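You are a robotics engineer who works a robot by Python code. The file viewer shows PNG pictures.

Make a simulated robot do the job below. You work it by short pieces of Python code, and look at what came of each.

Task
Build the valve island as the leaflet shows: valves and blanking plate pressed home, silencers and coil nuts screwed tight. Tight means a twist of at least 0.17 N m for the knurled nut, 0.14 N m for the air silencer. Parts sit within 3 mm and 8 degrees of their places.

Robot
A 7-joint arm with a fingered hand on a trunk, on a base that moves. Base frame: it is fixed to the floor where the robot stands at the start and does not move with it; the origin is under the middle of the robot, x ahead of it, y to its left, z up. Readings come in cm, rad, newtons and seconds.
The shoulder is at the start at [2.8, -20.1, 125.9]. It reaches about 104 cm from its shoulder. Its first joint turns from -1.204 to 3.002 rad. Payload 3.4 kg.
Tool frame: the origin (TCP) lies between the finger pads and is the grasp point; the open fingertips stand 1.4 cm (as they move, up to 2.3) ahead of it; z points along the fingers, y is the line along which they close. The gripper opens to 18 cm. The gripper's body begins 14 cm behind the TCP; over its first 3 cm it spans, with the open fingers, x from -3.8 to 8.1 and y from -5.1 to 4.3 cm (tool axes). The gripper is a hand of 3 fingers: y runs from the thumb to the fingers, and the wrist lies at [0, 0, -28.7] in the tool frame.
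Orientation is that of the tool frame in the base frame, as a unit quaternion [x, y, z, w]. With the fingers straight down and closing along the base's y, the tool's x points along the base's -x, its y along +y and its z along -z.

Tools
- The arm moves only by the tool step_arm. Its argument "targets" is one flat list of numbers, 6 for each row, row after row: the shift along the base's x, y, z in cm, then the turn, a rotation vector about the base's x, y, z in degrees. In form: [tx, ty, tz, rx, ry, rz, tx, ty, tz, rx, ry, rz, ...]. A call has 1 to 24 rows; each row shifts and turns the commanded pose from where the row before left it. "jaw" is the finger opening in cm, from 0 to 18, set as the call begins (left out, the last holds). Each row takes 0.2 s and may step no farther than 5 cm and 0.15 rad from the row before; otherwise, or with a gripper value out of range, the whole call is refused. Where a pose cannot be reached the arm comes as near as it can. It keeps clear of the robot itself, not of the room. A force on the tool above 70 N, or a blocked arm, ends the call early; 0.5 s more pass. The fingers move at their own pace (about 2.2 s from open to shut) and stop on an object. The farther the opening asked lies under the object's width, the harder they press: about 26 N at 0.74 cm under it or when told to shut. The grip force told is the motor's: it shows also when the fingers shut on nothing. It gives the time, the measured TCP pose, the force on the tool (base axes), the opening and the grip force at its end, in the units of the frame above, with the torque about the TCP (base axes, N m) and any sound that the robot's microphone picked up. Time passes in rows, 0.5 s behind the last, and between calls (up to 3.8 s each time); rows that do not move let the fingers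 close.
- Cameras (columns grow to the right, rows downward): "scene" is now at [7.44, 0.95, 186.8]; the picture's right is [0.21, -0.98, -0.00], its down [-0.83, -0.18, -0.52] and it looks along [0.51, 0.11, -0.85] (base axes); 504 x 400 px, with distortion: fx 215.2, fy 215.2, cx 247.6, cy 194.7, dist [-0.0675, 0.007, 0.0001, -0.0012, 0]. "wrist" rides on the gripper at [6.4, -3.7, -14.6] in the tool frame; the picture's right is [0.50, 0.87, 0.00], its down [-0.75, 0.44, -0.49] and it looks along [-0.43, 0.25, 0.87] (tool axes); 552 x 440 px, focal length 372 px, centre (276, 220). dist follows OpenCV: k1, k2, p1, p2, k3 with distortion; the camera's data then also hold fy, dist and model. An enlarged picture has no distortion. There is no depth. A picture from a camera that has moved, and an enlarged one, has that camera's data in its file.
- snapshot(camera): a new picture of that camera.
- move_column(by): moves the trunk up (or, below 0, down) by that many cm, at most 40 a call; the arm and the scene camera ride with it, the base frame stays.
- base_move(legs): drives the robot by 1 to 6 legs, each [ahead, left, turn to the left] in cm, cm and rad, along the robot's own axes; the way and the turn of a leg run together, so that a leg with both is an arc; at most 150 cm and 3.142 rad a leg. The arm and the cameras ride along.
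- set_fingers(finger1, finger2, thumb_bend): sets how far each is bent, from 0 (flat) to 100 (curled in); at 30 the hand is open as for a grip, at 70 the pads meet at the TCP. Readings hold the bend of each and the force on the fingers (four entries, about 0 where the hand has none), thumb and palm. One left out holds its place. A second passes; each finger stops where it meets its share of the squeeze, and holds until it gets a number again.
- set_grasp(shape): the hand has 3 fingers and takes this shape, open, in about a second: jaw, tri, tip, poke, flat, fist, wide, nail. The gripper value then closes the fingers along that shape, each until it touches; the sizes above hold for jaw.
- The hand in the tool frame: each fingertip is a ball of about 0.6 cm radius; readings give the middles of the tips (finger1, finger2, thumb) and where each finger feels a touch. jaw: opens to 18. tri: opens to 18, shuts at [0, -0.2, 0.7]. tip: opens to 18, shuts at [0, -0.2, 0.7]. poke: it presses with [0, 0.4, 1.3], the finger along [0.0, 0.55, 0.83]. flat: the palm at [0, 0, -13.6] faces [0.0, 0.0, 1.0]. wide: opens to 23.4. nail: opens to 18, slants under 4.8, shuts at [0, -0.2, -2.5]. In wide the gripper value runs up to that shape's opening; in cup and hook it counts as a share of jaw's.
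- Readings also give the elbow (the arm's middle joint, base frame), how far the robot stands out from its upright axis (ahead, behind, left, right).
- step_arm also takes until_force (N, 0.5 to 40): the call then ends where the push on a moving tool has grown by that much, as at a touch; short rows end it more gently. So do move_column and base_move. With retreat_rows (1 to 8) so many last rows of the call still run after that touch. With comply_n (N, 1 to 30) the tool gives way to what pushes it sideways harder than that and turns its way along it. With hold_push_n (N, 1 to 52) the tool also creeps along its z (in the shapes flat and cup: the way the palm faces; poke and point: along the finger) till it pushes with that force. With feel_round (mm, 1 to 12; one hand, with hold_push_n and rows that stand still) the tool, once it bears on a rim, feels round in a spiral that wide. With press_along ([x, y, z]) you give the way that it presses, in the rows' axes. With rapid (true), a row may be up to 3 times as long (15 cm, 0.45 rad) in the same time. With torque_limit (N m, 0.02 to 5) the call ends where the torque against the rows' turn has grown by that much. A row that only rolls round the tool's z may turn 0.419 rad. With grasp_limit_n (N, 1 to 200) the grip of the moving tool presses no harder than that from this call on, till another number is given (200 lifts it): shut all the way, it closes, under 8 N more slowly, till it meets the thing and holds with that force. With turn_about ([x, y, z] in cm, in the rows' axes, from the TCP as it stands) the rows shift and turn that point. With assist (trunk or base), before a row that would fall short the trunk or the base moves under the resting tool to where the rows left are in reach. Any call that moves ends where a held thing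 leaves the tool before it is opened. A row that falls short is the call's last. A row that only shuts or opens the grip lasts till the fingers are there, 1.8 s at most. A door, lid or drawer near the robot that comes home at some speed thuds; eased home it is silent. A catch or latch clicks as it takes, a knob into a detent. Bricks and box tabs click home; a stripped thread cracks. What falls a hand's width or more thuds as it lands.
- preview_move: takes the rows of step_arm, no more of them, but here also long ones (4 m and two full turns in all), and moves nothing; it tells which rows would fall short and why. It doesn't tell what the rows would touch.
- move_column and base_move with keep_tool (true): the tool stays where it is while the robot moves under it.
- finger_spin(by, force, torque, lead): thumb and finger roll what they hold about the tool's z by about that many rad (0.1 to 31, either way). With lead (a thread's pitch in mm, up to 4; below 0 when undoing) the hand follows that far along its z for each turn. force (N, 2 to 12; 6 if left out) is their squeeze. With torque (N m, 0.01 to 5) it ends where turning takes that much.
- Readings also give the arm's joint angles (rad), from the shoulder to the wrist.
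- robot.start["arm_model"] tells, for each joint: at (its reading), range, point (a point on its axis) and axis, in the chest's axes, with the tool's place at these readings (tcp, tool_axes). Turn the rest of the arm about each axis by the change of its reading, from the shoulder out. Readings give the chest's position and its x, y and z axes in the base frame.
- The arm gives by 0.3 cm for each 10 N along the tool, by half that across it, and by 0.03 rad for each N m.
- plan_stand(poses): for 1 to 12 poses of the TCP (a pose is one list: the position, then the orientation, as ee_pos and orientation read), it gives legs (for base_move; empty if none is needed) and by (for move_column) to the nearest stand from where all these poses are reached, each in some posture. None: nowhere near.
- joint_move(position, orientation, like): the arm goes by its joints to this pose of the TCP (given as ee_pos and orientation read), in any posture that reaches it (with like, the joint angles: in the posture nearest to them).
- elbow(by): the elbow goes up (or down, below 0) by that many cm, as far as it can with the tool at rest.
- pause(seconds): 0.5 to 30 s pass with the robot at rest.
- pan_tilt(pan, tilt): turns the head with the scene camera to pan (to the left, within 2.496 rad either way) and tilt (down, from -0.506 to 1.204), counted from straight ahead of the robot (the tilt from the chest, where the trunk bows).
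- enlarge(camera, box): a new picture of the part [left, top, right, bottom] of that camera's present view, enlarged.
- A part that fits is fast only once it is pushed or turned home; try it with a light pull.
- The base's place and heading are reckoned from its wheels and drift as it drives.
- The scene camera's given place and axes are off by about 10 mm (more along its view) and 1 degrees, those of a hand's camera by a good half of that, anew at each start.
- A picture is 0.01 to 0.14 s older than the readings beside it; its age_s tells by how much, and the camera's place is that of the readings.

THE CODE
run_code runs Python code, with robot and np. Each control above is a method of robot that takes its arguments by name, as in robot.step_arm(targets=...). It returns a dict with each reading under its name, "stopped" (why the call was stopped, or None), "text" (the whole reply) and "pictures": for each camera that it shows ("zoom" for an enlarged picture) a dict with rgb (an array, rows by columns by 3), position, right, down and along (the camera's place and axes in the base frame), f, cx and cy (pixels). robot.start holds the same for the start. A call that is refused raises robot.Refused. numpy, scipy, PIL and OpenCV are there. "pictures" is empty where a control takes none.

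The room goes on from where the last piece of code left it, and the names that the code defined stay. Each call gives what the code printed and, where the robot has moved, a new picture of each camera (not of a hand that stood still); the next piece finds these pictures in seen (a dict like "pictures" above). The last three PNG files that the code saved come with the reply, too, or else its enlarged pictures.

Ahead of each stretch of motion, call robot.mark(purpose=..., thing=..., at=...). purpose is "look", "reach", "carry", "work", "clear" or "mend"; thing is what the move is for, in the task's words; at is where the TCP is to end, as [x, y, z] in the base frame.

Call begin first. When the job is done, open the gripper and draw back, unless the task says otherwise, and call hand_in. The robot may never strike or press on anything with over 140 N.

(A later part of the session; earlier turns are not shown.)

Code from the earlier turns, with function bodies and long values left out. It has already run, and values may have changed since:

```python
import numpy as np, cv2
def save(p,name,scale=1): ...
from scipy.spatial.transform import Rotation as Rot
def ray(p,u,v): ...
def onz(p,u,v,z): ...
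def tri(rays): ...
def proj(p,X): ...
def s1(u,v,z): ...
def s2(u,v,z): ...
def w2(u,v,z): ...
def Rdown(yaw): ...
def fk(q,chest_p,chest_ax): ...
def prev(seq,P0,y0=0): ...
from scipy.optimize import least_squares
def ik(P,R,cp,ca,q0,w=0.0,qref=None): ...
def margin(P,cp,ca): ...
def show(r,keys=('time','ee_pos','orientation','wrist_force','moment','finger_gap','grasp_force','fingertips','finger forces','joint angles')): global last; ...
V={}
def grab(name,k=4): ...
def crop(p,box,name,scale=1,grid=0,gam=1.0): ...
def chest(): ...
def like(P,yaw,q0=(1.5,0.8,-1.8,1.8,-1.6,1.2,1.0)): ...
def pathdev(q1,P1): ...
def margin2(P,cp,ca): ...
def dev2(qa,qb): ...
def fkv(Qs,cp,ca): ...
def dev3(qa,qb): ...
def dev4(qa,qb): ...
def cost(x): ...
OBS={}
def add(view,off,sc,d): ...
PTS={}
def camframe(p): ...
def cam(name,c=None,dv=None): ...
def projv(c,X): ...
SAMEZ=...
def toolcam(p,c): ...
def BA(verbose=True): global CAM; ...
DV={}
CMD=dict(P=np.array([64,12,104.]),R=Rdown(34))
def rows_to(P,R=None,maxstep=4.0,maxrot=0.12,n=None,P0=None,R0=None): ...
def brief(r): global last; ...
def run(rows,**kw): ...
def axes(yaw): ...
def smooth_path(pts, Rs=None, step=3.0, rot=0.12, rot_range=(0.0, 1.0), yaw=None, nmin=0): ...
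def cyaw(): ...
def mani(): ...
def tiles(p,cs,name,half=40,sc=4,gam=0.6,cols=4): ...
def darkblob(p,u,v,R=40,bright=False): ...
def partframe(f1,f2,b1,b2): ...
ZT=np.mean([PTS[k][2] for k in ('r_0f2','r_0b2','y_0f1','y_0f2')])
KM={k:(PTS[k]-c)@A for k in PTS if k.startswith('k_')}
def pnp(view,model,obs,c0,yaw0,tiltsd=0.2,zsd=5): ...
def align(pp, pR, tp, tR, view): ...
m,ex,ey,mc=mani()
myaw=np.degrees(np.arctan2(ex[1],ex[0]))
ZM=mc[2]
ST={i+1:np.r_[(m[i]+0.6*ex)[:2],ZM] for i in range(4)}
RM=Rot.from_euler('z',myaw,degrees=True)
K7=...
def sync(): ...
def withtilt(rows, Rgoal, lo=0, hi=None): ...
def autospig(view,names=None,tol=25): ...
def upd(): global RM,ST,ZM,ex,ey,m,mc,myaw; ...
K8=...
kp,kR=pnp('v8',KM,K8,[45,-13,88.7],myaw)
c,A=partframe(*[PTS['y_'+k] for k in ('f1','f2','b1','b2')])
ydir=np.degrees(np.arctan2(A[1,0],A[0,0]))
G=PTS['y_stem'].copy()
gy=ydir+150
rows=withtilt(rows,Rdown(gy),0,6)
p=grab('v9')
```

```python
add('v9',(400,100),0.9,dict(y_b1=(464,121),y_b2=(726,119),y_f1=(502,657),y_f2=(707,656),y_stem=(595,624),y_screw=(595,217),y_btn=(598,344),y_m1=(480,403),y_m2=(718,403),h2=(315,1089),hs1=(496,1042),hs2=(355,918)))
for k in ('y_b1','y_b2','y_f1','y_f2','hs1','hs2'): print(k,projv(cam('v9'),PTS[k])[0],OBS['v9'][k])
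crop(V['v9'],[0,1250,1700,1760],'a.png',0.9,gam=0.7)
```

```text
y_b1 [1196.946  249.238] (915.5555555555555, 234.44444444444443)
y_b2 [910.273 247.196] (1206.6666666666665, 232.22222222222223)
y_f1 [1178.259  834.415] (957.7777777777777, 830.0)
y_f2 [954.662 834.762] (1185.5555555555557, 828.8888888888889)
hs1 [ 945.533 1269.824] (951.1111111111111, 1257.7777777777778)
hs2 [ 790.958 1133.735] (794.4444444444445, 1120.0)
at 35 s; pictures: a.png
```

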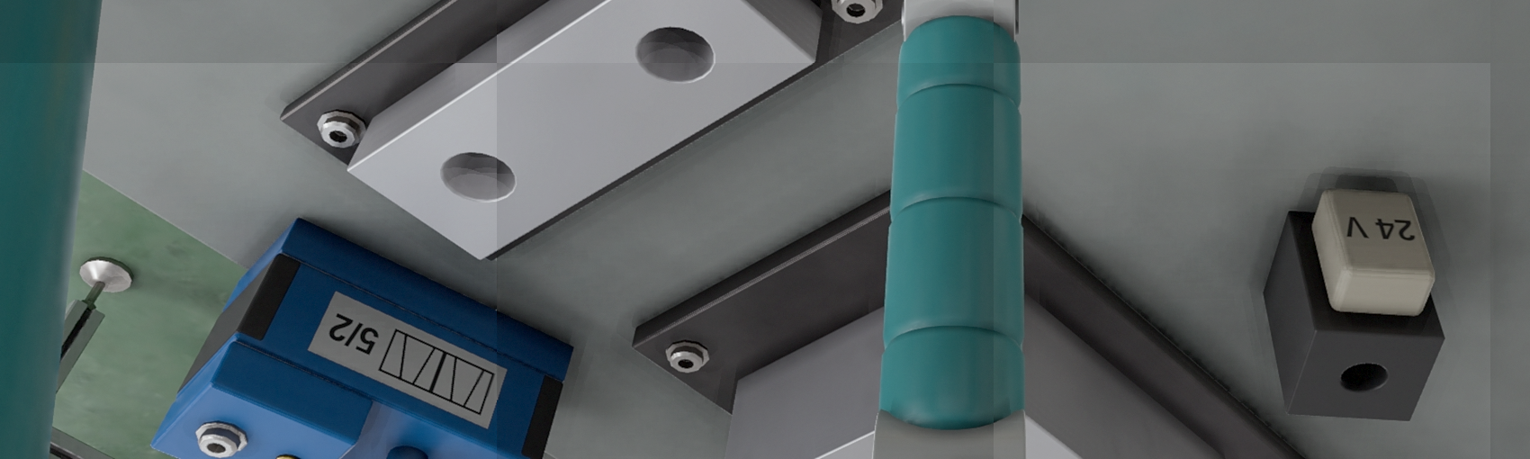

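```python
o=OBS['v9']
for a,b in (('y_b1','y_b2'),('y_f1','y_f2'),('y_m1','y_m2')): o[a],o[b]=o[b],o[a]
add('v9',(0,1250),0.9,dict(h1=(478,177),scLF=(686,360),coilA=(1363,376),b_screw=(218,447)))
SAMEZ[4]+=['y_m1','y_m2']; SAMEZ[-1]=['y_screw','r_screw','b_screw']
BA(); upd()
ZT=np.mean([PTS[k][2] for k in ('r_0f2','r_0b2','y_0f1','y_0f2')]); print('table',ZT,'ZM',ZM)
c,A=partframe(*[PTS['y_'+k] for k in ('f1','f2','b1','b2')]); c[2]=ZT
print({k:(PTS[k]-c)@A for k in PTS if k.startswith('y_')})
print(PTS['y_stem'],V['v9']['P']+DV['v9'][3:])
```

```text
CAM deg [-0.289 -0.127  0.106] cm [0.356 0.291 0.455] sd [0.072 0.071 0.08 ] [0.029 0.032 0.054]
v1 rms 0.75 dv [-0.2  1.8  0.5] [-0.06  0.01 -0.03] []
v2 rms 0.82 dv [-0.8 -0.1 -0.5] [ 0.01 -0.03 -0.05] []
v0 rms 0.59 dv [ 0.3 -0.3 -2.5] [-0.32 -0.37  0.01] []
v3 rms 0.82 dv [ 1.2 -1.2  0.6] [0.06 0.07 0.07] []
v5 rms 0.57 dv [-0.3 -0.2 -0.7] [0.07 0.05 0.05] []
v6 rms 0.55 dv [-0.  -0.4  0.5] [ 0.02 -0.01 -0.01] []
v7 rms 0.32 dv [-0.2  0.1 -0.3] [-0.07 -0.05 -0.  ] []
v8 rms 0.25 dv [ 0.2 -0.1  0.2] [ 0.01 -0.02 -0.03] []
v9 rms 0.76 dv [-0.6  1.3 -0.2] [-0.04 -0.01  0.01] []
table 85.17839096007043 ZM 88.66389210439796
{'y_f1': array([-3.699, -1.494,  2.825]), 'y_f2': array([-3.687,  1.494,  2.829]), 'y_b1': array([ 3.693, -1.478,  3.809]), 'y_b2': array([3.693, 1.478, 3.826]), 'y_stem': array([-1.197,  0.009,  6.781]), 'y_screw': array([ 2.707, -0.004,  4.147]), 'y_0f1': array([-3.693, -1.459, -0.001]), 'y_0f2': array([-3.684,  1.494,  0.002]), 'y_m1': array([ 0.413, -1.492,  3.816]), 'y_m2': array([0.426, 1.494, 3.816])}
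[62.017 20.352 91.959] [61.86  20.119 91.256]
at 35 s; pictures: none, as the robot has not moved
```

```python
VM=dict(f1=[-3.69,-1.49,2.81],f2=[-3.69,1.49,2.81],b1=[3.69,-1.48,3.81],b2=[3.69,1.48,3.81],m1=[0.42,-1.49,3.81],m2=[0.42,1.49,3.81],stem=[-1.2,0,6.78],screw=[2.705,0,4.14],btn=[1.19,0,3.96])
VM={k:np.array(v) for k,v in VM.items()}
robot.mark(purpose='reach',thing='yellow valve',at=[62.02,20.35,91.2])
r=run([[0.15,0.22,-0.03,0,0,0],[0]*6,[0]*6,[0]*6,[0]*6,[0]*6],jaw=0,grasp_limit_n=12)
p=grab('v10'); crop(p,[400,100,1800,1400],'a.png',0.9,gam=0.7)
```

```text
t 36.6 pos [62.03, 20.44, 91.2] yaw -159.5 tilt [ 0.36 -0.05] F [0.1, 0.3, 0.1] M [-0.03, -0.02, 0.0] gap 0.47 grip 8.4
   tips [[0.73, 0.41, 0.69], [-0.63, 0.48, 0.84], [-0.01, -0.75, 0.67]] ff [6.8, 8.7, 0.1, 0.0, 8.7, 0.0] q [1.555, 0.726, -1.639, 1.662, -1.623, 1.477, -0.798]
   >> mean force: [0.23, 0.08, 0.28]
   >> touch: [[0.26, 0.26, 0.68], [-0.48, 0.31, 0.85], [-0.13, -0.33, 0.67]]
   >> joints allow a turn about the tool's z of: [3.84, -2.094]
at 37 s; pictures: scene, wrist, a.png
```

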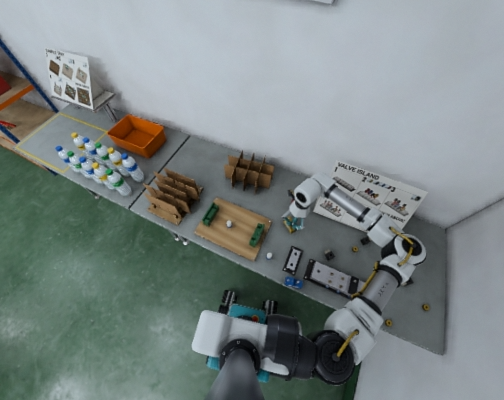

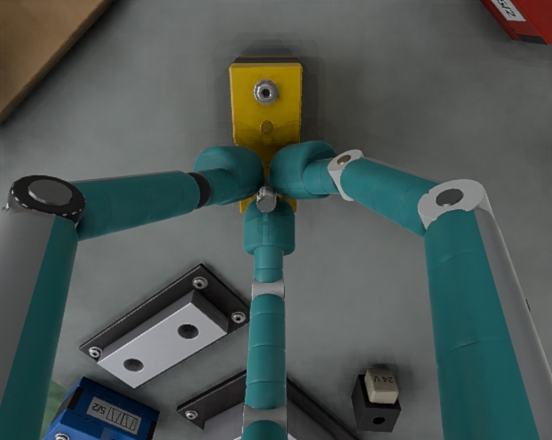

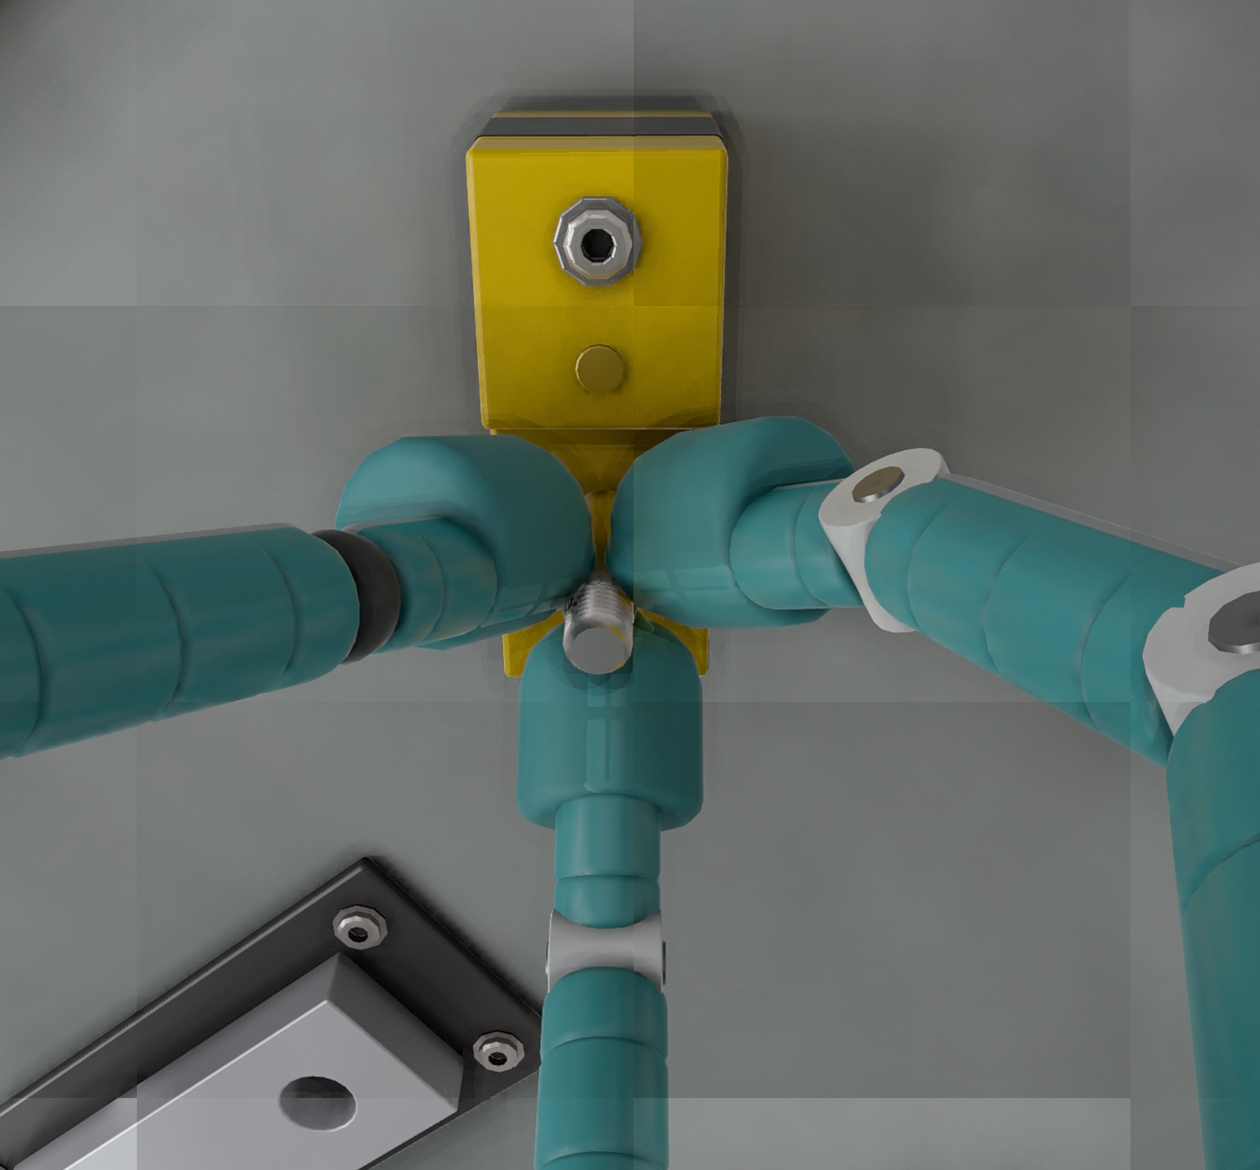

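```python
def ease(rows,n0=2,n1=1):
    # split the first and last rows for a soft start and stop
    a=[rows[0]*f for f in ((0.3,0.7) if n0==2 else (1,))]; b=[rows[-1]*f for f in ((0.65,0.35) if n1==2 else (1,))]
    return np.vstack(a+list(rows[1:-1])+b)
H=ST[4]-1.2*ex; H[2]=ZM+6.02+2.2
rows=ease(smooth_path([[62.03,20.4,104],[H[0]+2,H[1]+2,106],H],yaw=(150+myaw)-cyaw()%360,step=3.0,rot_range=(0.12,0.9)),2,2); print(len(rows))
robot.mark(purpose='carry',thing='yellow valve',at=list(H))
r=run(rows)
p=grab('v11'); crop(p,[0,0,2208,1500],'a.png',0.7,gam=0.7)
```

```text
19
t 41.0 pos [43.81, -18.02, 96.8] yaw 148.3 tilt [-0.01 -0.47] F [0.5, 0.7, -1.7] M [0.02, -0.01, -0.03] gap 0.12 grip 11.8
   tips [[0.66, -0.86, 0.24], [0.8, 0.86, 0.38], [0.06, -0.31, 0.47]] ff [0.0, 8.2, 0.1, 0.0, 0.0, 0.0] q [1.656, 1.913, -1.585, 2.129, -1.581, 1.613, -0.609]
   >> touch: [-, [0.91, 0.62, 0.46], -]
   >> joints allow a turn about the tool's z of: [3.491, -2.269]
at 41 s; pictures: scene, wrist, a.png
```

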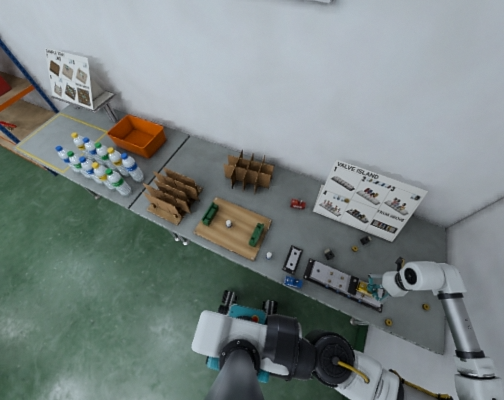

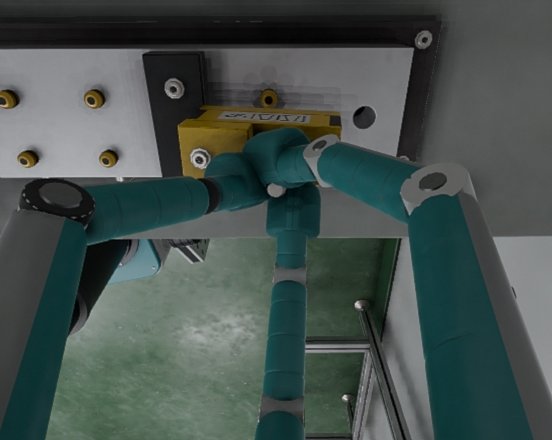

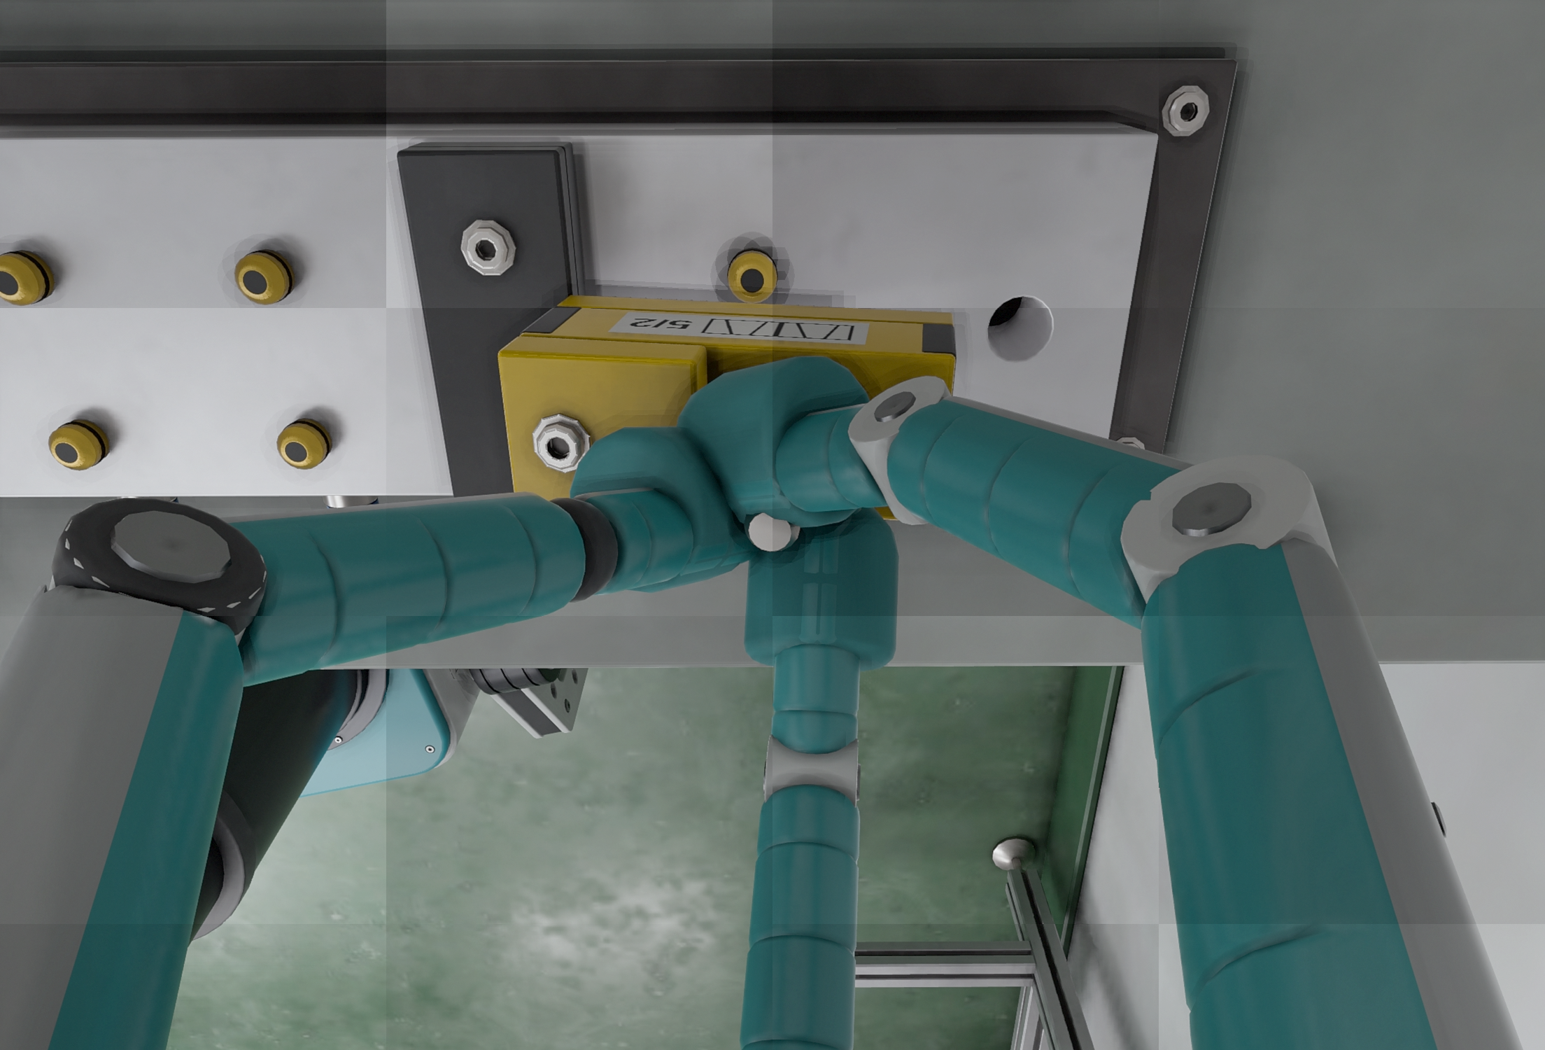

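```python
OBS['v11']=autospig('v11'); add('v11',(0,0),0.7,dict(cRB=(1158,134),holeR=(1021,328),scRB=(1189,111)))
BA(); upd()
VM['0b1']=np.array([3.69,-1.48,0]); VM['0f1']=np.array([-3.69,-1.48,0]); VM['0b2']=np.array([3.69,1.48,0]); VM['0f2']=np.array([-3.69,1.48,0])
Y11={k:(u/0.7,v/0.7) for k,(u,v) in {'b1':(499,352),'m1':(703,361),'f1':(955,353),'screw':(557,448),'stem':(769,532),'0b1':(573,295),'0f1':(952,313)}.items()}
yp,yR=pnp('v11',VM,Y11,[44,-17,91],88)
tiles(V['v11'],Y11,'a.png')
print('stem in tool',Rot.from_quat(V['v11']['Q']).inv().apply(yp+yR.apply([-1.2,0,5.4])-V['v11']['P']))
z=robot.enlarge(camera='scene',box=[345,260,405,310]); save(z['pictures']['zoom'],'b.png',2)
crop(V['v11'],[800,480,1350,980],'c.png',2,gam=0.6)
```

```text
v11 {'s1f': array([2.8, 1.7]), 's2f': array([2.7, 2.8]), 's2b': array([2.1, 3.2]), 's4b': array([-3.1,  4.9])}
CAM deg [-0.269 -0.136  0.156] cm [0.357 0.297 0.442] sd [0.07  0.068 0.074] [0.028 0.032 0.053]
v1 rms 0.79 dv [0.2 1.8 0.7] [-0.07  0.02 -0.05] []
v2 rms 0.84 dv [-0.7 -0.3 -0.5] [ 0.01 -0.03 -0.06] []
v0 rms 0.57 dv [ 0.5 -0.3 -2.3] [-0.36 -0.36  0.01] []
v3 rms 0.82 dv [ 1.2 -1.2  0.7] [0.06 0.07 0.06] []
v5 rms 0.53 dv [-0.3 -0.2 -0.8] [0.06 0.05 0.05] []
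v6 rms 0.53 dv [-0.  -0.4  0.4] [ 0.02 -0.   -0.02] []
v7 rms 0.35 dv [-0.1  0.2 -0.4] [-0.08 -0.05 -0.01] []
v8 rms 0.28 dv [ 0.2 -0.   0.1] [ 0.01 -0.02 -0.04] []
v9 rms 0.78 dv [-0.6  1.5 -0.2] [-0.04 -0.02  0.01] []
v11 rms 0.39 dv [ 0.1 -0.6 -0. ] [ 0.03 -0.02  0.05] []
pose [ 44.444 -18.105  90.759] tilt about x,y [-8.267 -0.504] yaw 87.46 res [ 1.7 -1.3 -9.2 -0.8  0.8  3.1  5.3 -0.8  1.7 -0.4 -2.9  1.   2.4 -0.7] sd [0.015 0.012 0.041] [0.163 0.209 0.143]
stem in tool [0.711 0.138 0.53 ]
at 41 s; pictures: a.png, b.png, c.png
```

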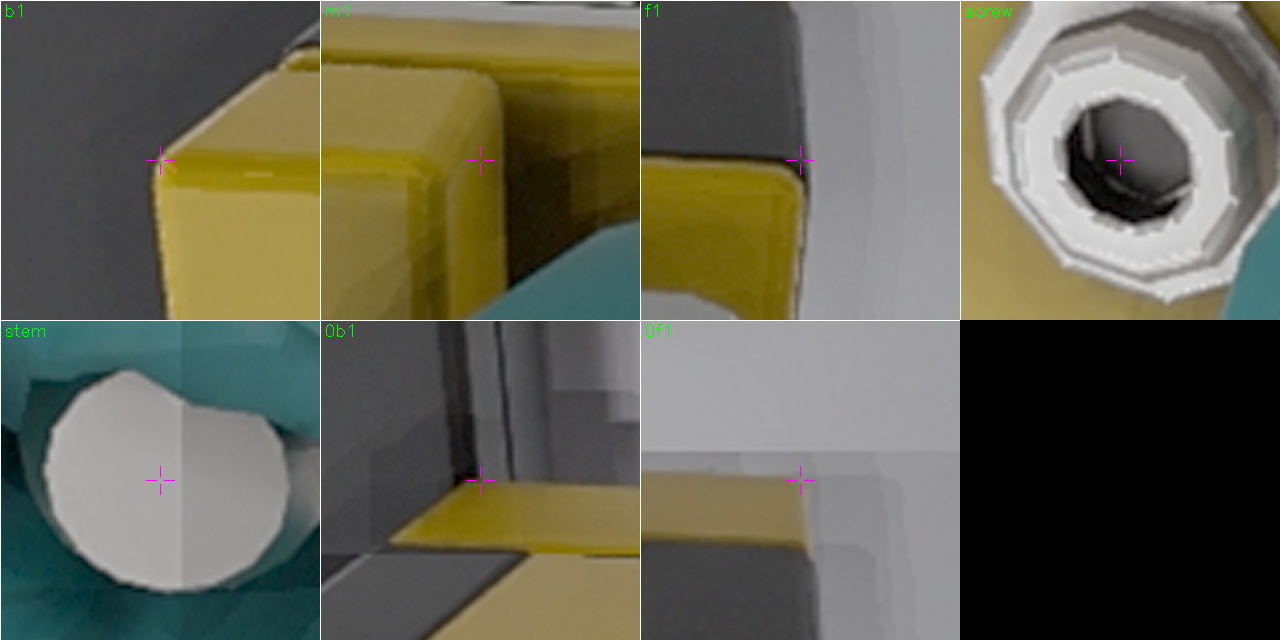

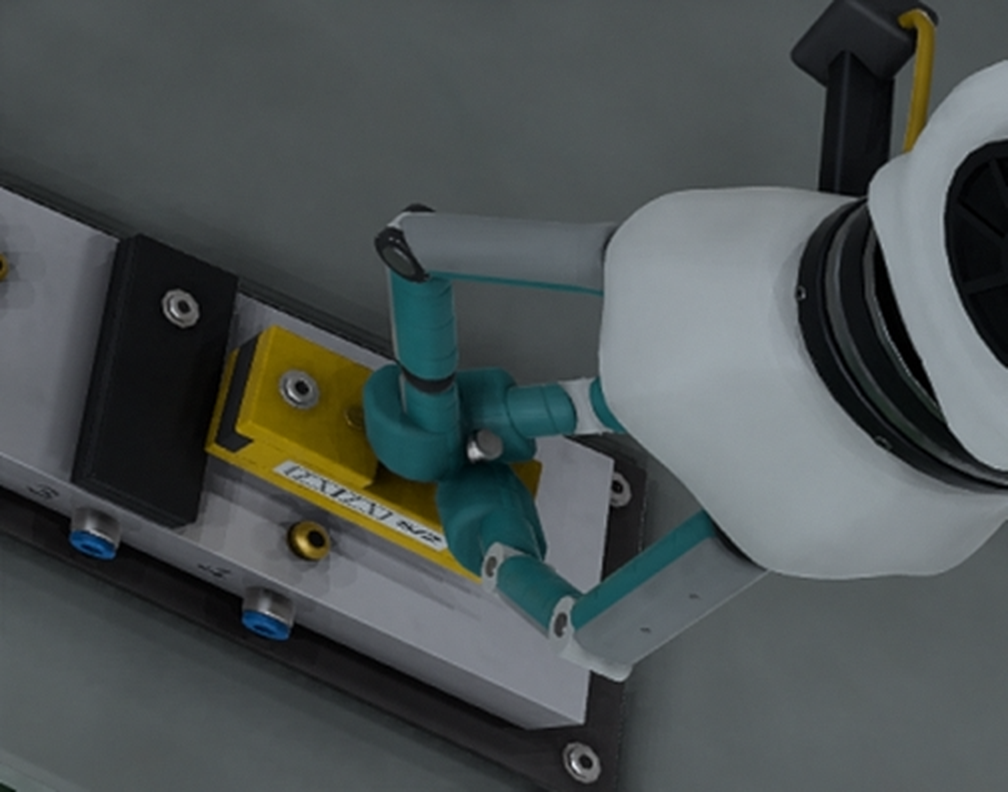

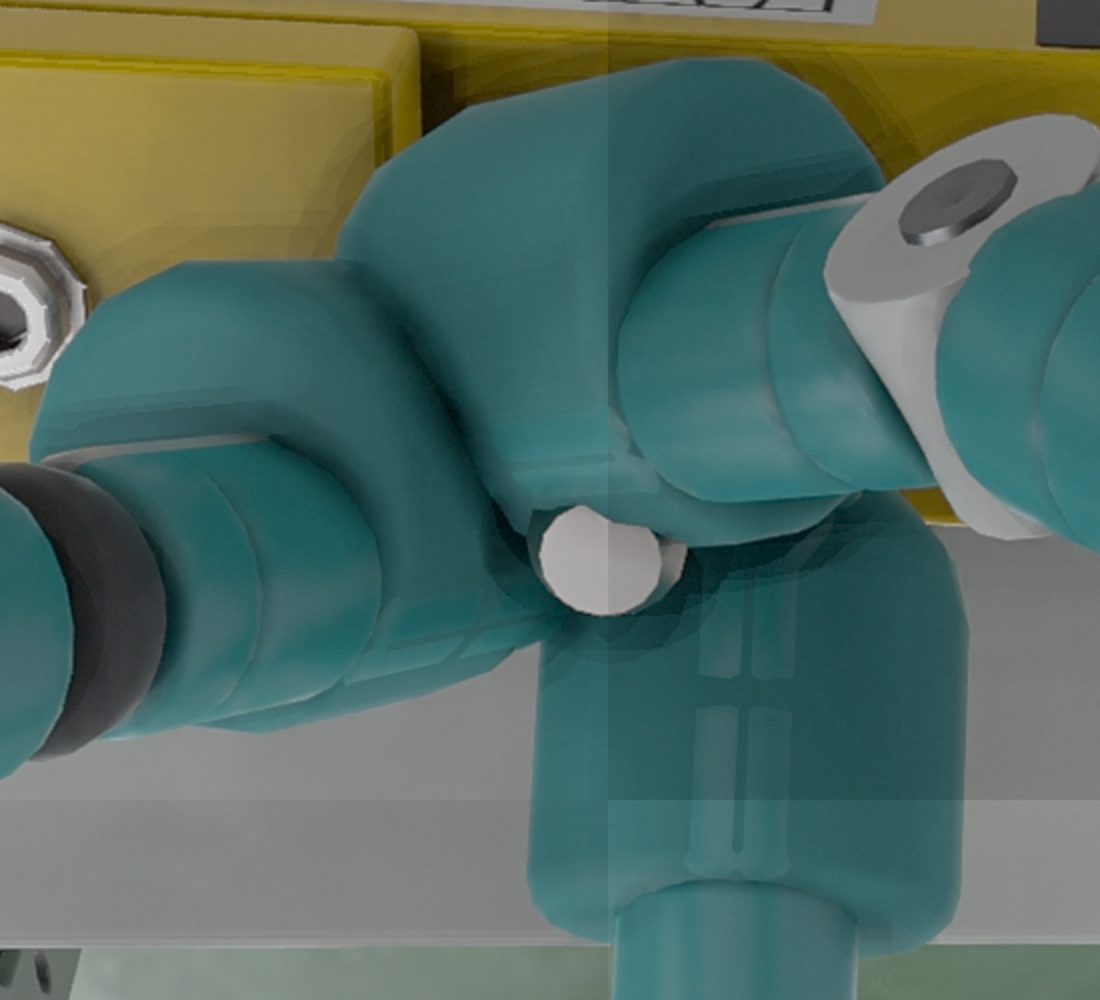

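```python
Y11['m1']=(Y11['m1'][0]-9,Y11['m1'][1]); Y11['screw']=(Y11['screw'][0]+2,Y11['screw'][1]); Y11['stem']=(Y11['stem'][0]+1,Y11['stem'][1]); Y11['0b1']=(Y11['0b1'][0]-3,Y11['0b1'][1])
yp,yR=pnp('v11',VM,Y11,[44,-17,91],88)
Pn,Rn=align(yp,yR,ST[4]+[0,0,2.2],RM,'v11'); print(Pn)
rows=rows_to(Pn,Rn,n=13); rows[:2,2]+=0.3; rows[-4:,2]-=0.15
print(robot.preview_move(targets=[float(x) for x in rows.ravel()])['text'])
robot.mark(purpose='mend',thing='yellow valve',at=list(Pn))
r=run(rows)
p=grab('v12'); crop(p,[0,0,2208,1500],'a.png',0.7,gam=0.7)
```

```text
pose [ 44.451 -18.088  90.771] tilt about x,y [-8.184 -0.54 ] yaw 87.55 res [ 0.1 -0.7 -1.5 -0.8 -0.2  2.3  2.  -0.3 -0.  -0.3 -1.6  1.2  1.2 -1.5] sd [0.015 0.012 0.041] [0.163 0.209 0.143]
[ 43.946 -17.44   96.917]
every row is in reach
fingertips at the last pose, as now bent (base frame): [[44.5, -18.6, 96.6], [42.8, -17.8, 96.3], [44.3, -17.8, 96.4]]
t 42.7 pos [43.71, -18.02, 97.46] yaw 120.0 tilt [2.41 1.65] F [0.2, 0.6, 0.0] M [-0.01, 0.0, 0.03] gap 0.01 grip 11.8
   tips [[-0.42, -1.08, 0.19], [1.56, 0.22, 0.1], [0.0, 0.71, 0.35]] ff [0.0, 0.0, 0.0, 0.0, 0.0, 0.0] q [1.681, 1.955, -1.588, 2.136, -1.56, 1.587, -0.15]
   >> joints allow a turn about the tool's z of: [3.142, -2.793]
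   >> stopped in row 6: the held thing left the tool; the commanded pose is now the measured one
   stopped: stopped in row 6: the held thing left the tool; the commanded pose is now the measured one
at 43 s; pictures: scene, wrist, a.png
```

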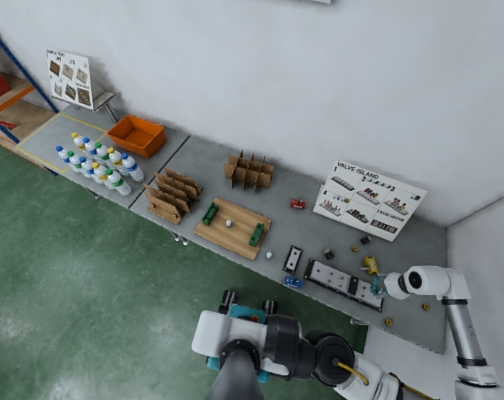

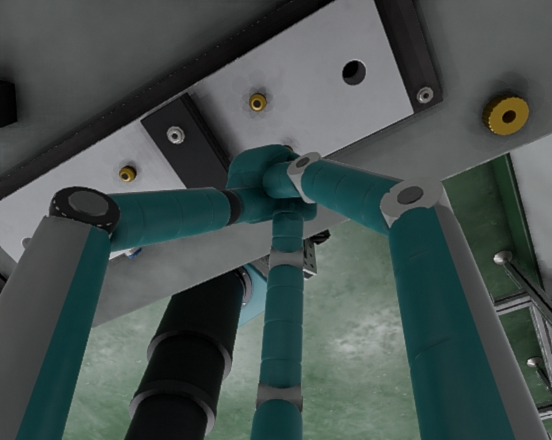

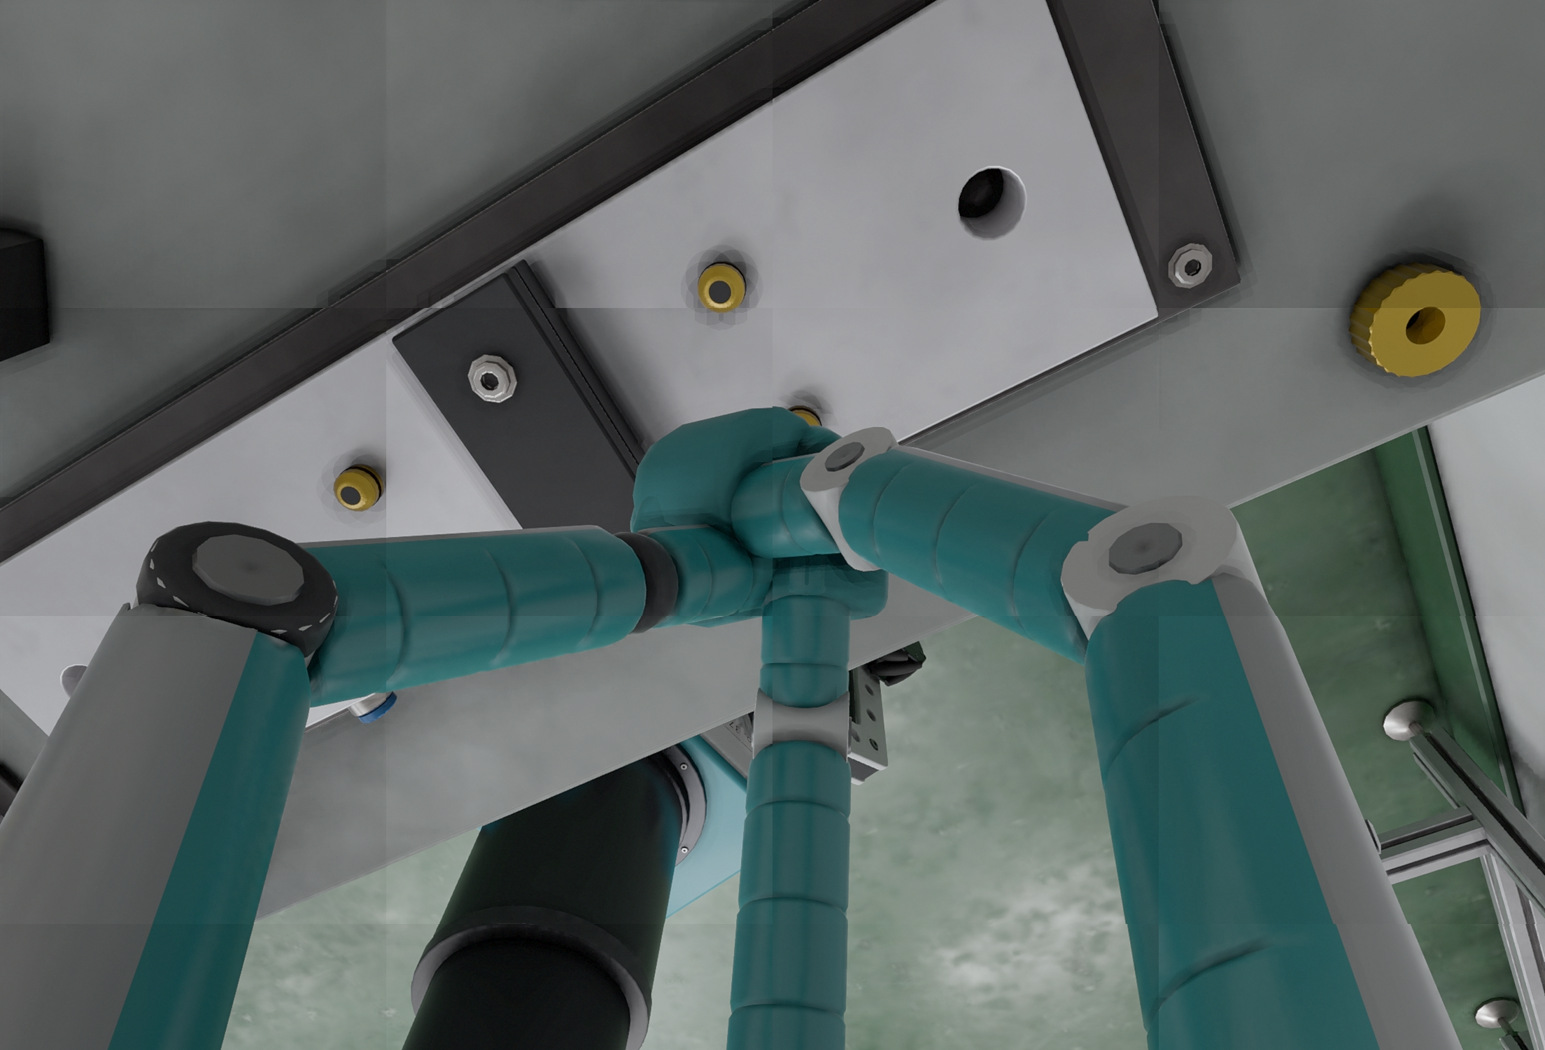

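```python
sync()
z=robot.enlarge(camera='scene',box=[350,245,392,283])['pictures']['zoom']; save(z,'a.png',2.2); SZ=z
z2=robot.enlarge(camera='scene',box=[300,225,440,335])['pictures']['zoom']; save(z2,'b.png',2.2)
print(z['rgb'].shape)
```

```text
(396, 504, 3)
at 45 s; pictures: a.png, b.png
```

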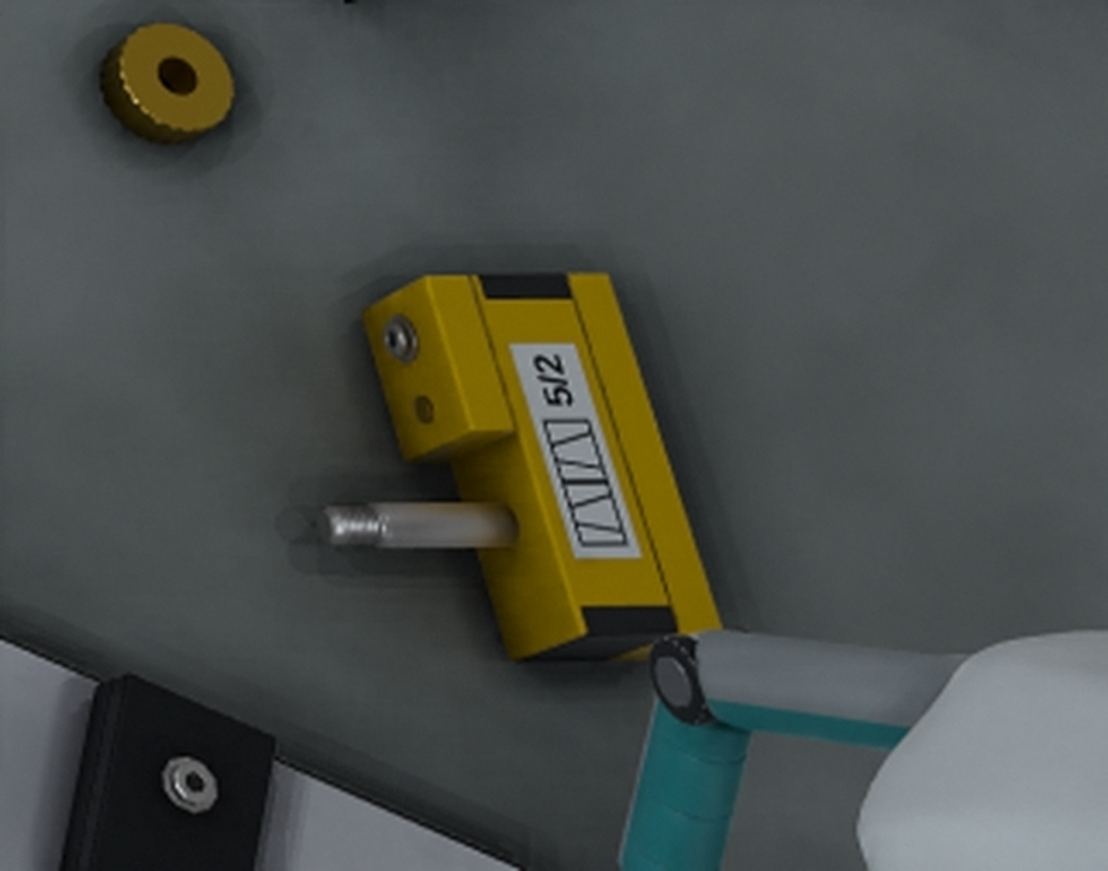

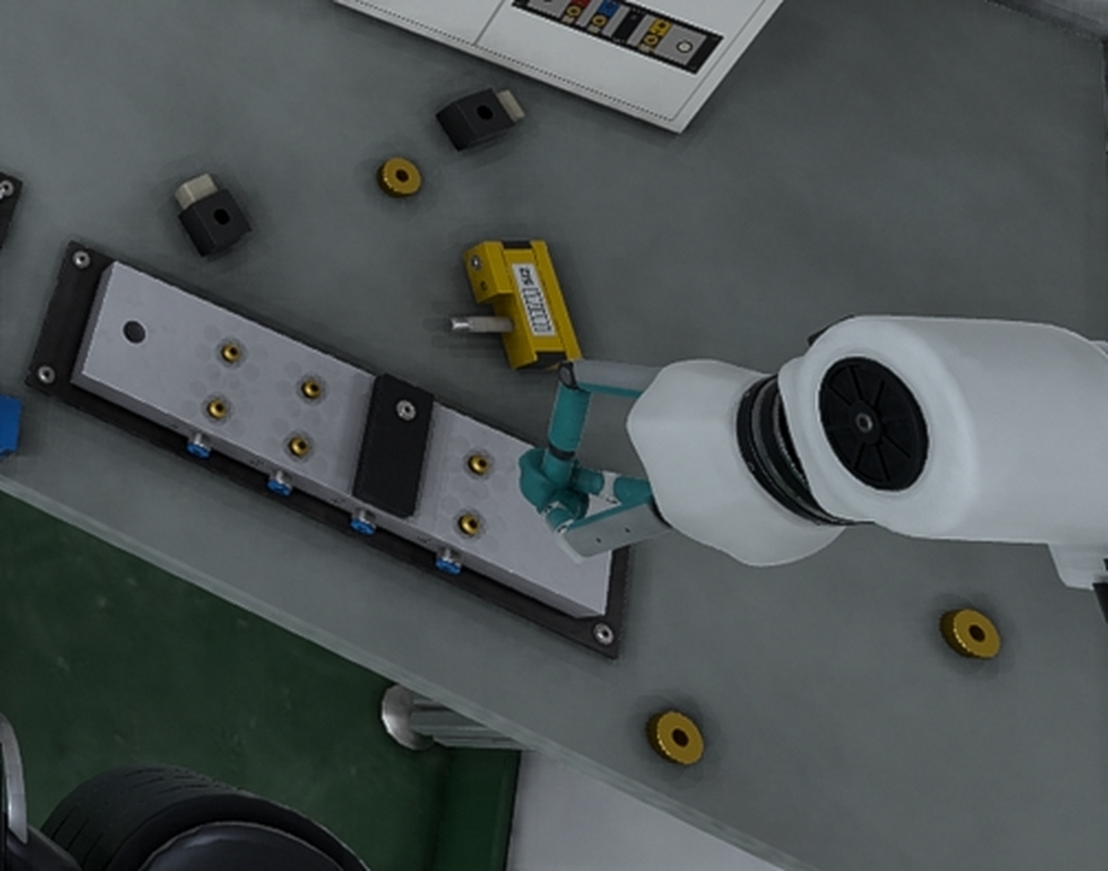

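```python
OBS['v12']=autospig('v12'); add('v12',(0,0),0.7,dict(cRF=(1157,316),holeR=(992,202),scRF=(1192,267),nutB=(1425,325)))
BA(False); upd(); print('nutB',PTS['nutB'])
def regscene(z,obs,sc):
    ks=list(obs); X=np.array([PTS[k] for k in ks]); uv=np.array([obs[k] for k in ks])/sc
    A=camframe(z)
    def mk(x):
        B=A@Rot.from_rotvec(x[:3]).as_matrix(); return dict(position=np.array(z['position'])+x[3:],right=B[:,0],down=B[:,1],along=B[:,2],f=z['f'],cx=z['cx'],cy=z['cy'])
    s=least_squares(lambda x:np.r_[(projv(mk(x),X)-uv).ravel()/0.4,x[:3]/0.02,x[3:]/1.2],np.zeros(6))
    print('scene corr',np.degrees(s.x[:3]),s.x[3:],'rms',np.sqrt((s.fun[:-6]**2).mean())*0.4)
    return s.x
def scam(z,x):
    B=camframe(z)@Rot.from_rotvec(x[:3]).as_matrix(); return dict(position=np.array(z['position'])+x[3:],right=B[:,0],down=B[:,1],along=B[:,2],f=z['f'],cx=z['cx'],cy=z['cy'])
SX=regscene(z2,dict(holeL=(133,331),s1b=(234,351),s1f=(219,407),s2b=(315,387),s2f=(302,445),s4b=(483,463),s4f=(473,523),nutA=(402,176),coilA=(221,216),coilB=(485,112),nutB=(680,737),scRF=(605,634),scLF=(45,374),cLB=(114,262),cLF=(73,371),cRF=(606,613)),2.2)
c2=scam(z2,SX); cz=scam(SZ,SX)
print('nutC',onz(c2,977/2.2,633/2.2,PTS['nutB'][2]),'nutA check',projv(cz,PTS['nutA'])*2.2)
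ob={'b1':(427,275),'b2':(364,311),'m1':(470,431),'m2':(409,460),'f1':(588,636),'f2':(513,659),'0b1':(609,273),'stem':(329,525),'screw':(394,339)}
M=np.array([VM[k] for k in ob]); uv=np.array(list(ob.values()))/2.2
def lying(x): return np.array([x[0],x[1],ZT+1.5]),Rot.from_euler('z',x[2])*Rot.from_euler('x',-90,degrees=True)
s=least_squares(lambda x:(projv(cz,lying(x)[1].apply(M)+lying(x)[0])-uv).ravel(),[57,-23,0.3]); print(s.x,np.degrees(s.x[2]),np.round(s.fun,1))
lp,lR=lying(s.x); print(lR.as_matrix())
for k in ('b1','f1','0b1','0f1','stem'): print(k,lp+lR.apply(VM[k]))
print([PTS[k] for k in ('cRB','cLB','scRB','nutA','coilA','coilB')])
```

```text
v12 {'s2b': array([-2.2, -8.7]), 's4b': array([  4.1, -10.5])}
nutB [ 36.718 -31.69   86.102]
scene corr [-0.278  0.363 -0.438] [-0.799 -1.27   0.838] rms 0.6927530760574183
nutC [ 49.159 -47.345  86.102] nutA check [[177.823  74.276]]
[ 58.519 -22.155   0.415] 23.775186657406888 [ 1.  -0.5 -0.2 -0.8  2.9 -0.4 -0.4  1.1 -0.8 -0.7  0.3  1.4 -1.5 -0.3 -1.5  0.6  0.2 -0.5]
[[ 0.915 -0.    -0.403]
 [ 0.403  0.     0.915]
 [ 0.    -1.     0.   ]]
b1 [ 60.36  -17.18   88.158]
f1 [ 54.009 -21.071  88.168]
0b1 [ 61.896 -20.667  88.158]
0f1 [ 55.142 -23.642  88.158]
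stem [ 54.687 -16.434  86.678]
[array([ 48.449, -26.121,  88.624]), array([49.352,  4.929, 88.623]), array([ 48.624, -27.693,  85.824]), array([ 63.575, -12.233,  86.298]), array([55.198, -1.047, 88.053]), array([ 69.405, -16.12 ,  88.054])]
at 45 s; pictures: none, as the robot has not moved
```

```python
def endgrasp(pp,pR,th,py=-0.6,pz=2.2,gap=0.8):
    c_,s_=np.cos(np.radians(th)),np.sin(np.radians(th))
    Rg=Rot.from_matrix(np.array([[0,s_,c_],[1,0,0],[0,c_,-s_]]).T)
    t=np.array([3.7+gap,py,pz])-0.7*np.array([0,c_,-s_])
    return pp+pR.apply(t),pR*Rg
def finger_pts(rho,ang,z=0.7):
    # spheres (centre, radius) of one finger in the tool frame
    al=np.radians(np.interp(rho,[0.6,3.6,9.6],[45,34,8])); er=np.array([np.cos(np.radians(ang)),np.sin(np.radians(ang)),0]); ez=np.array([0,0,1.])
    tip=rho*er+z*ez; a=np.sin(al)*er-np.cos(al)*ez; n=np.cos(al)*er+np.sin(al)*ez
    S=[(tip,0.62)]+[(tip+0.5*n+a*s_,1.15) for s_ in (0.55,1.0,1.5,2.0)]
    dip=tip+4.05*a; pip=er*np.interp(rho,[0.6,3.6,9.6],[5.2,6.6,8.6])+ez*np.interp(rho,[0.6,3.6,9.6],[-7.1,-7.7,-8.2]); base=er*3.3-ez*14.5
    S+=[(tip+3*a,0.7)]+[(dip+(pip-dip)*s_,0.95) for s_ in np.linspace(0,1,5)]+[(pip+(base-pip)*s_,1.1) for s_ in np.linspace(0,1,6)]
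    return S
def hand(r1,r2,rt):
    S=[(c_,r_,'f1') for c_,r_ in finger_pts(r1,30)]+[(c_,r_,'f2') for c_,r_ in finger_pts(r2,150)]+[(c_,r_,'th') for c_,r_ in finger_pts(rt,270)]
    S+=[(np.array([0,0,z_]),5.2,'body') for z_ in (-18,-22,-27,-32)]+[(np.array([6.6,-3.8,-15.6]),2.2,'cam')]
    return S
def box(c,R,h,name): return (np.array(c,float),R,np.array(h,float),name)
def clearance(P,R,S,boxes):
    C=R.apply(np.array([s[0] for s in S]))+P; rad=np.array([s[1] for s in S]); out={}
    for c,Rb,h,name in boxes:
        q=np.abs(Rb.inv().apply(C-c))-h; d=np.linalg.norm(np.maximum(q,0),axis=1)+np.minimum(q.max(1),0)-rad
        i=np.argmin(d); out[name]=(round(float(d[i]),2),S[i][2])
    return out
I=Rot.identity()
ENV=[box([65,0,ZT-5],I,[31,120,5],'table'),box([mc[0],mc[1],(ZM+ZT)/2],RM,[3.8,15.55,(ZM-ZT)/2],'manifold'),box(ST[3]+[0,0,0.85],RM,[3.7,1.5,0.9],'blank'),
 box(PTS['coilA']-[0,0,1.4],I,[2.3,2.3,1.45],'coilA'),box(PTS['coilB']-[0,0,1.4],I,[2.6,2.6,1.45],'coilB'),box(PTS['nutA']-[0,0,.5],I,[1.3,1.3,.55],'nutA'),box([50,-68,100],I,[80,10,100],'wall')]
cp,ca=chest(); qn=np.array(last['joint angles'])
for th in (35,40,45):
    Pg,Rg=endgrasp(lp,lR,th); Pp,Rp=endgrasp(ST[4],RM,th,gap=-0.1)
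    for nm,P_,R_,S in (('pick',Pg,Rg,hand(.87,.87,9.6)),('place',Pp,Rp,hand(1.2,1.2,7.8))):
        q,e=ik(P_,R_,cp,ca,np.array([1.6,1.6,-1.6,1.8,-1.6,1.3,-2.5]),w=0.003)
        print(th,nm,P_,np.round(q,2),round(e,3),np.round(fk(q,cp,ca)[2][3]),np.round(fk(q,cp,ca)[2][5]),clearance(P_,R_,S,ENV))
```

```text
35 pick [ 61.588 -17.96   87.852] [ 1.56  1.31 -1.8   1.94 -2.23  1.6  -2.66] 0.0 [ 34. -29. 124.] [ 55.  -3. 111.] {'table': (0.19, 'f1'), 'manifold': (2.06, 'th'), 'blank': (4.52, 'th'), 'coilA': (6.65, 'f1'), 'coilB': (2.48, 'f2'), 'nutA': (0.65, 'f1'), 'wall': (34.67, 'th')}
35 place [ 48.469 -19.328  91.227] [ 2.89  2.35 -2.32  1.5  -1.44  2.01 -3.  ] 0.738 [ 15. -26. 100.] [ 47. -38. 112.] {'table': (3.07, 'f2'), 'manifold': (0.0, 'f2'), 'blank': (2.64, 'f1'), 'coilA': (14.33, 'f1'), 'coilB': (16.01, 'f2'), 'nutA': (13.49, 'f2'), 'wall': (7.27, 'body')}
40 pick [ 61.569 -17.916  87.815] [ 1.56  1.27 -1.83  1.97 -2.31  1.66 -2.59] 0.0 [ 36. -29. 123.] [ 54.  -1. 110.] {'table': (0.09, 'f1'), 'manifold': (2.0, 'th'), 'blank': (3.88, 'th'), 'coilA': (5.62, 'cam'), 'coilB': (2.58, 'f2'), 'nutA': (0.31, 'f1'), 'wall': (34.7, 'th')}
40 place [ 48.47  -19.29   91.275] [ 2.89  2.33 -2.32  1.54 -1.49  2.01 -3.  ] 0.667 [ 16. -26. 101.] [ 47. -37. 114.] {'table': (3.25, 'f2'), 'manifold': (0.07, 'f2'), 'blank': (2.5, 'f1'), 'coilA': (14.2, 'f1'), 'coilB': (16.04, 'f2'), 'nutA': (13.51, 'f1'), 'wall': (9.01, 'body')}
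45 pick [ 61.55  -17.874  87.773] [ 1.55  1.22 -1.87  1.98 -2.38  1.72 -2.52] 0.0 [ 37. -28. 123.] [ 53.   1. 108.] {'table': (-0.0, 'f1'), 'manifold': (1.94, 'th'), 'blank': (3.25, 'th'), 'coilA': (4.17, 'cam'), 'coilB': (2.67, 'f2'), 'nutA': (-0.01, 'f1'), 'wall': (34.73, 'th')}
45 place [ 48.471 -19.249  91.32 ] [ 2.88  2.31 -2.33  1.58 -1.54  2.01 -3.  ] 0.593 [ 16. -27. 101.] [ 47. -35. 115.] {'table': (3.35, 'f2'), 'manifold': (0.15, 'f2'), 'blank': (2.36, 'f1'), 'coilA': (14.07, 'f1'), 'coilB': (16.08, 'f2'), 'nutA': (13.44, 'f1'), 'wall': (10.93, 'body')}
at 45 s; pictures: none, as the robot has not moved
```

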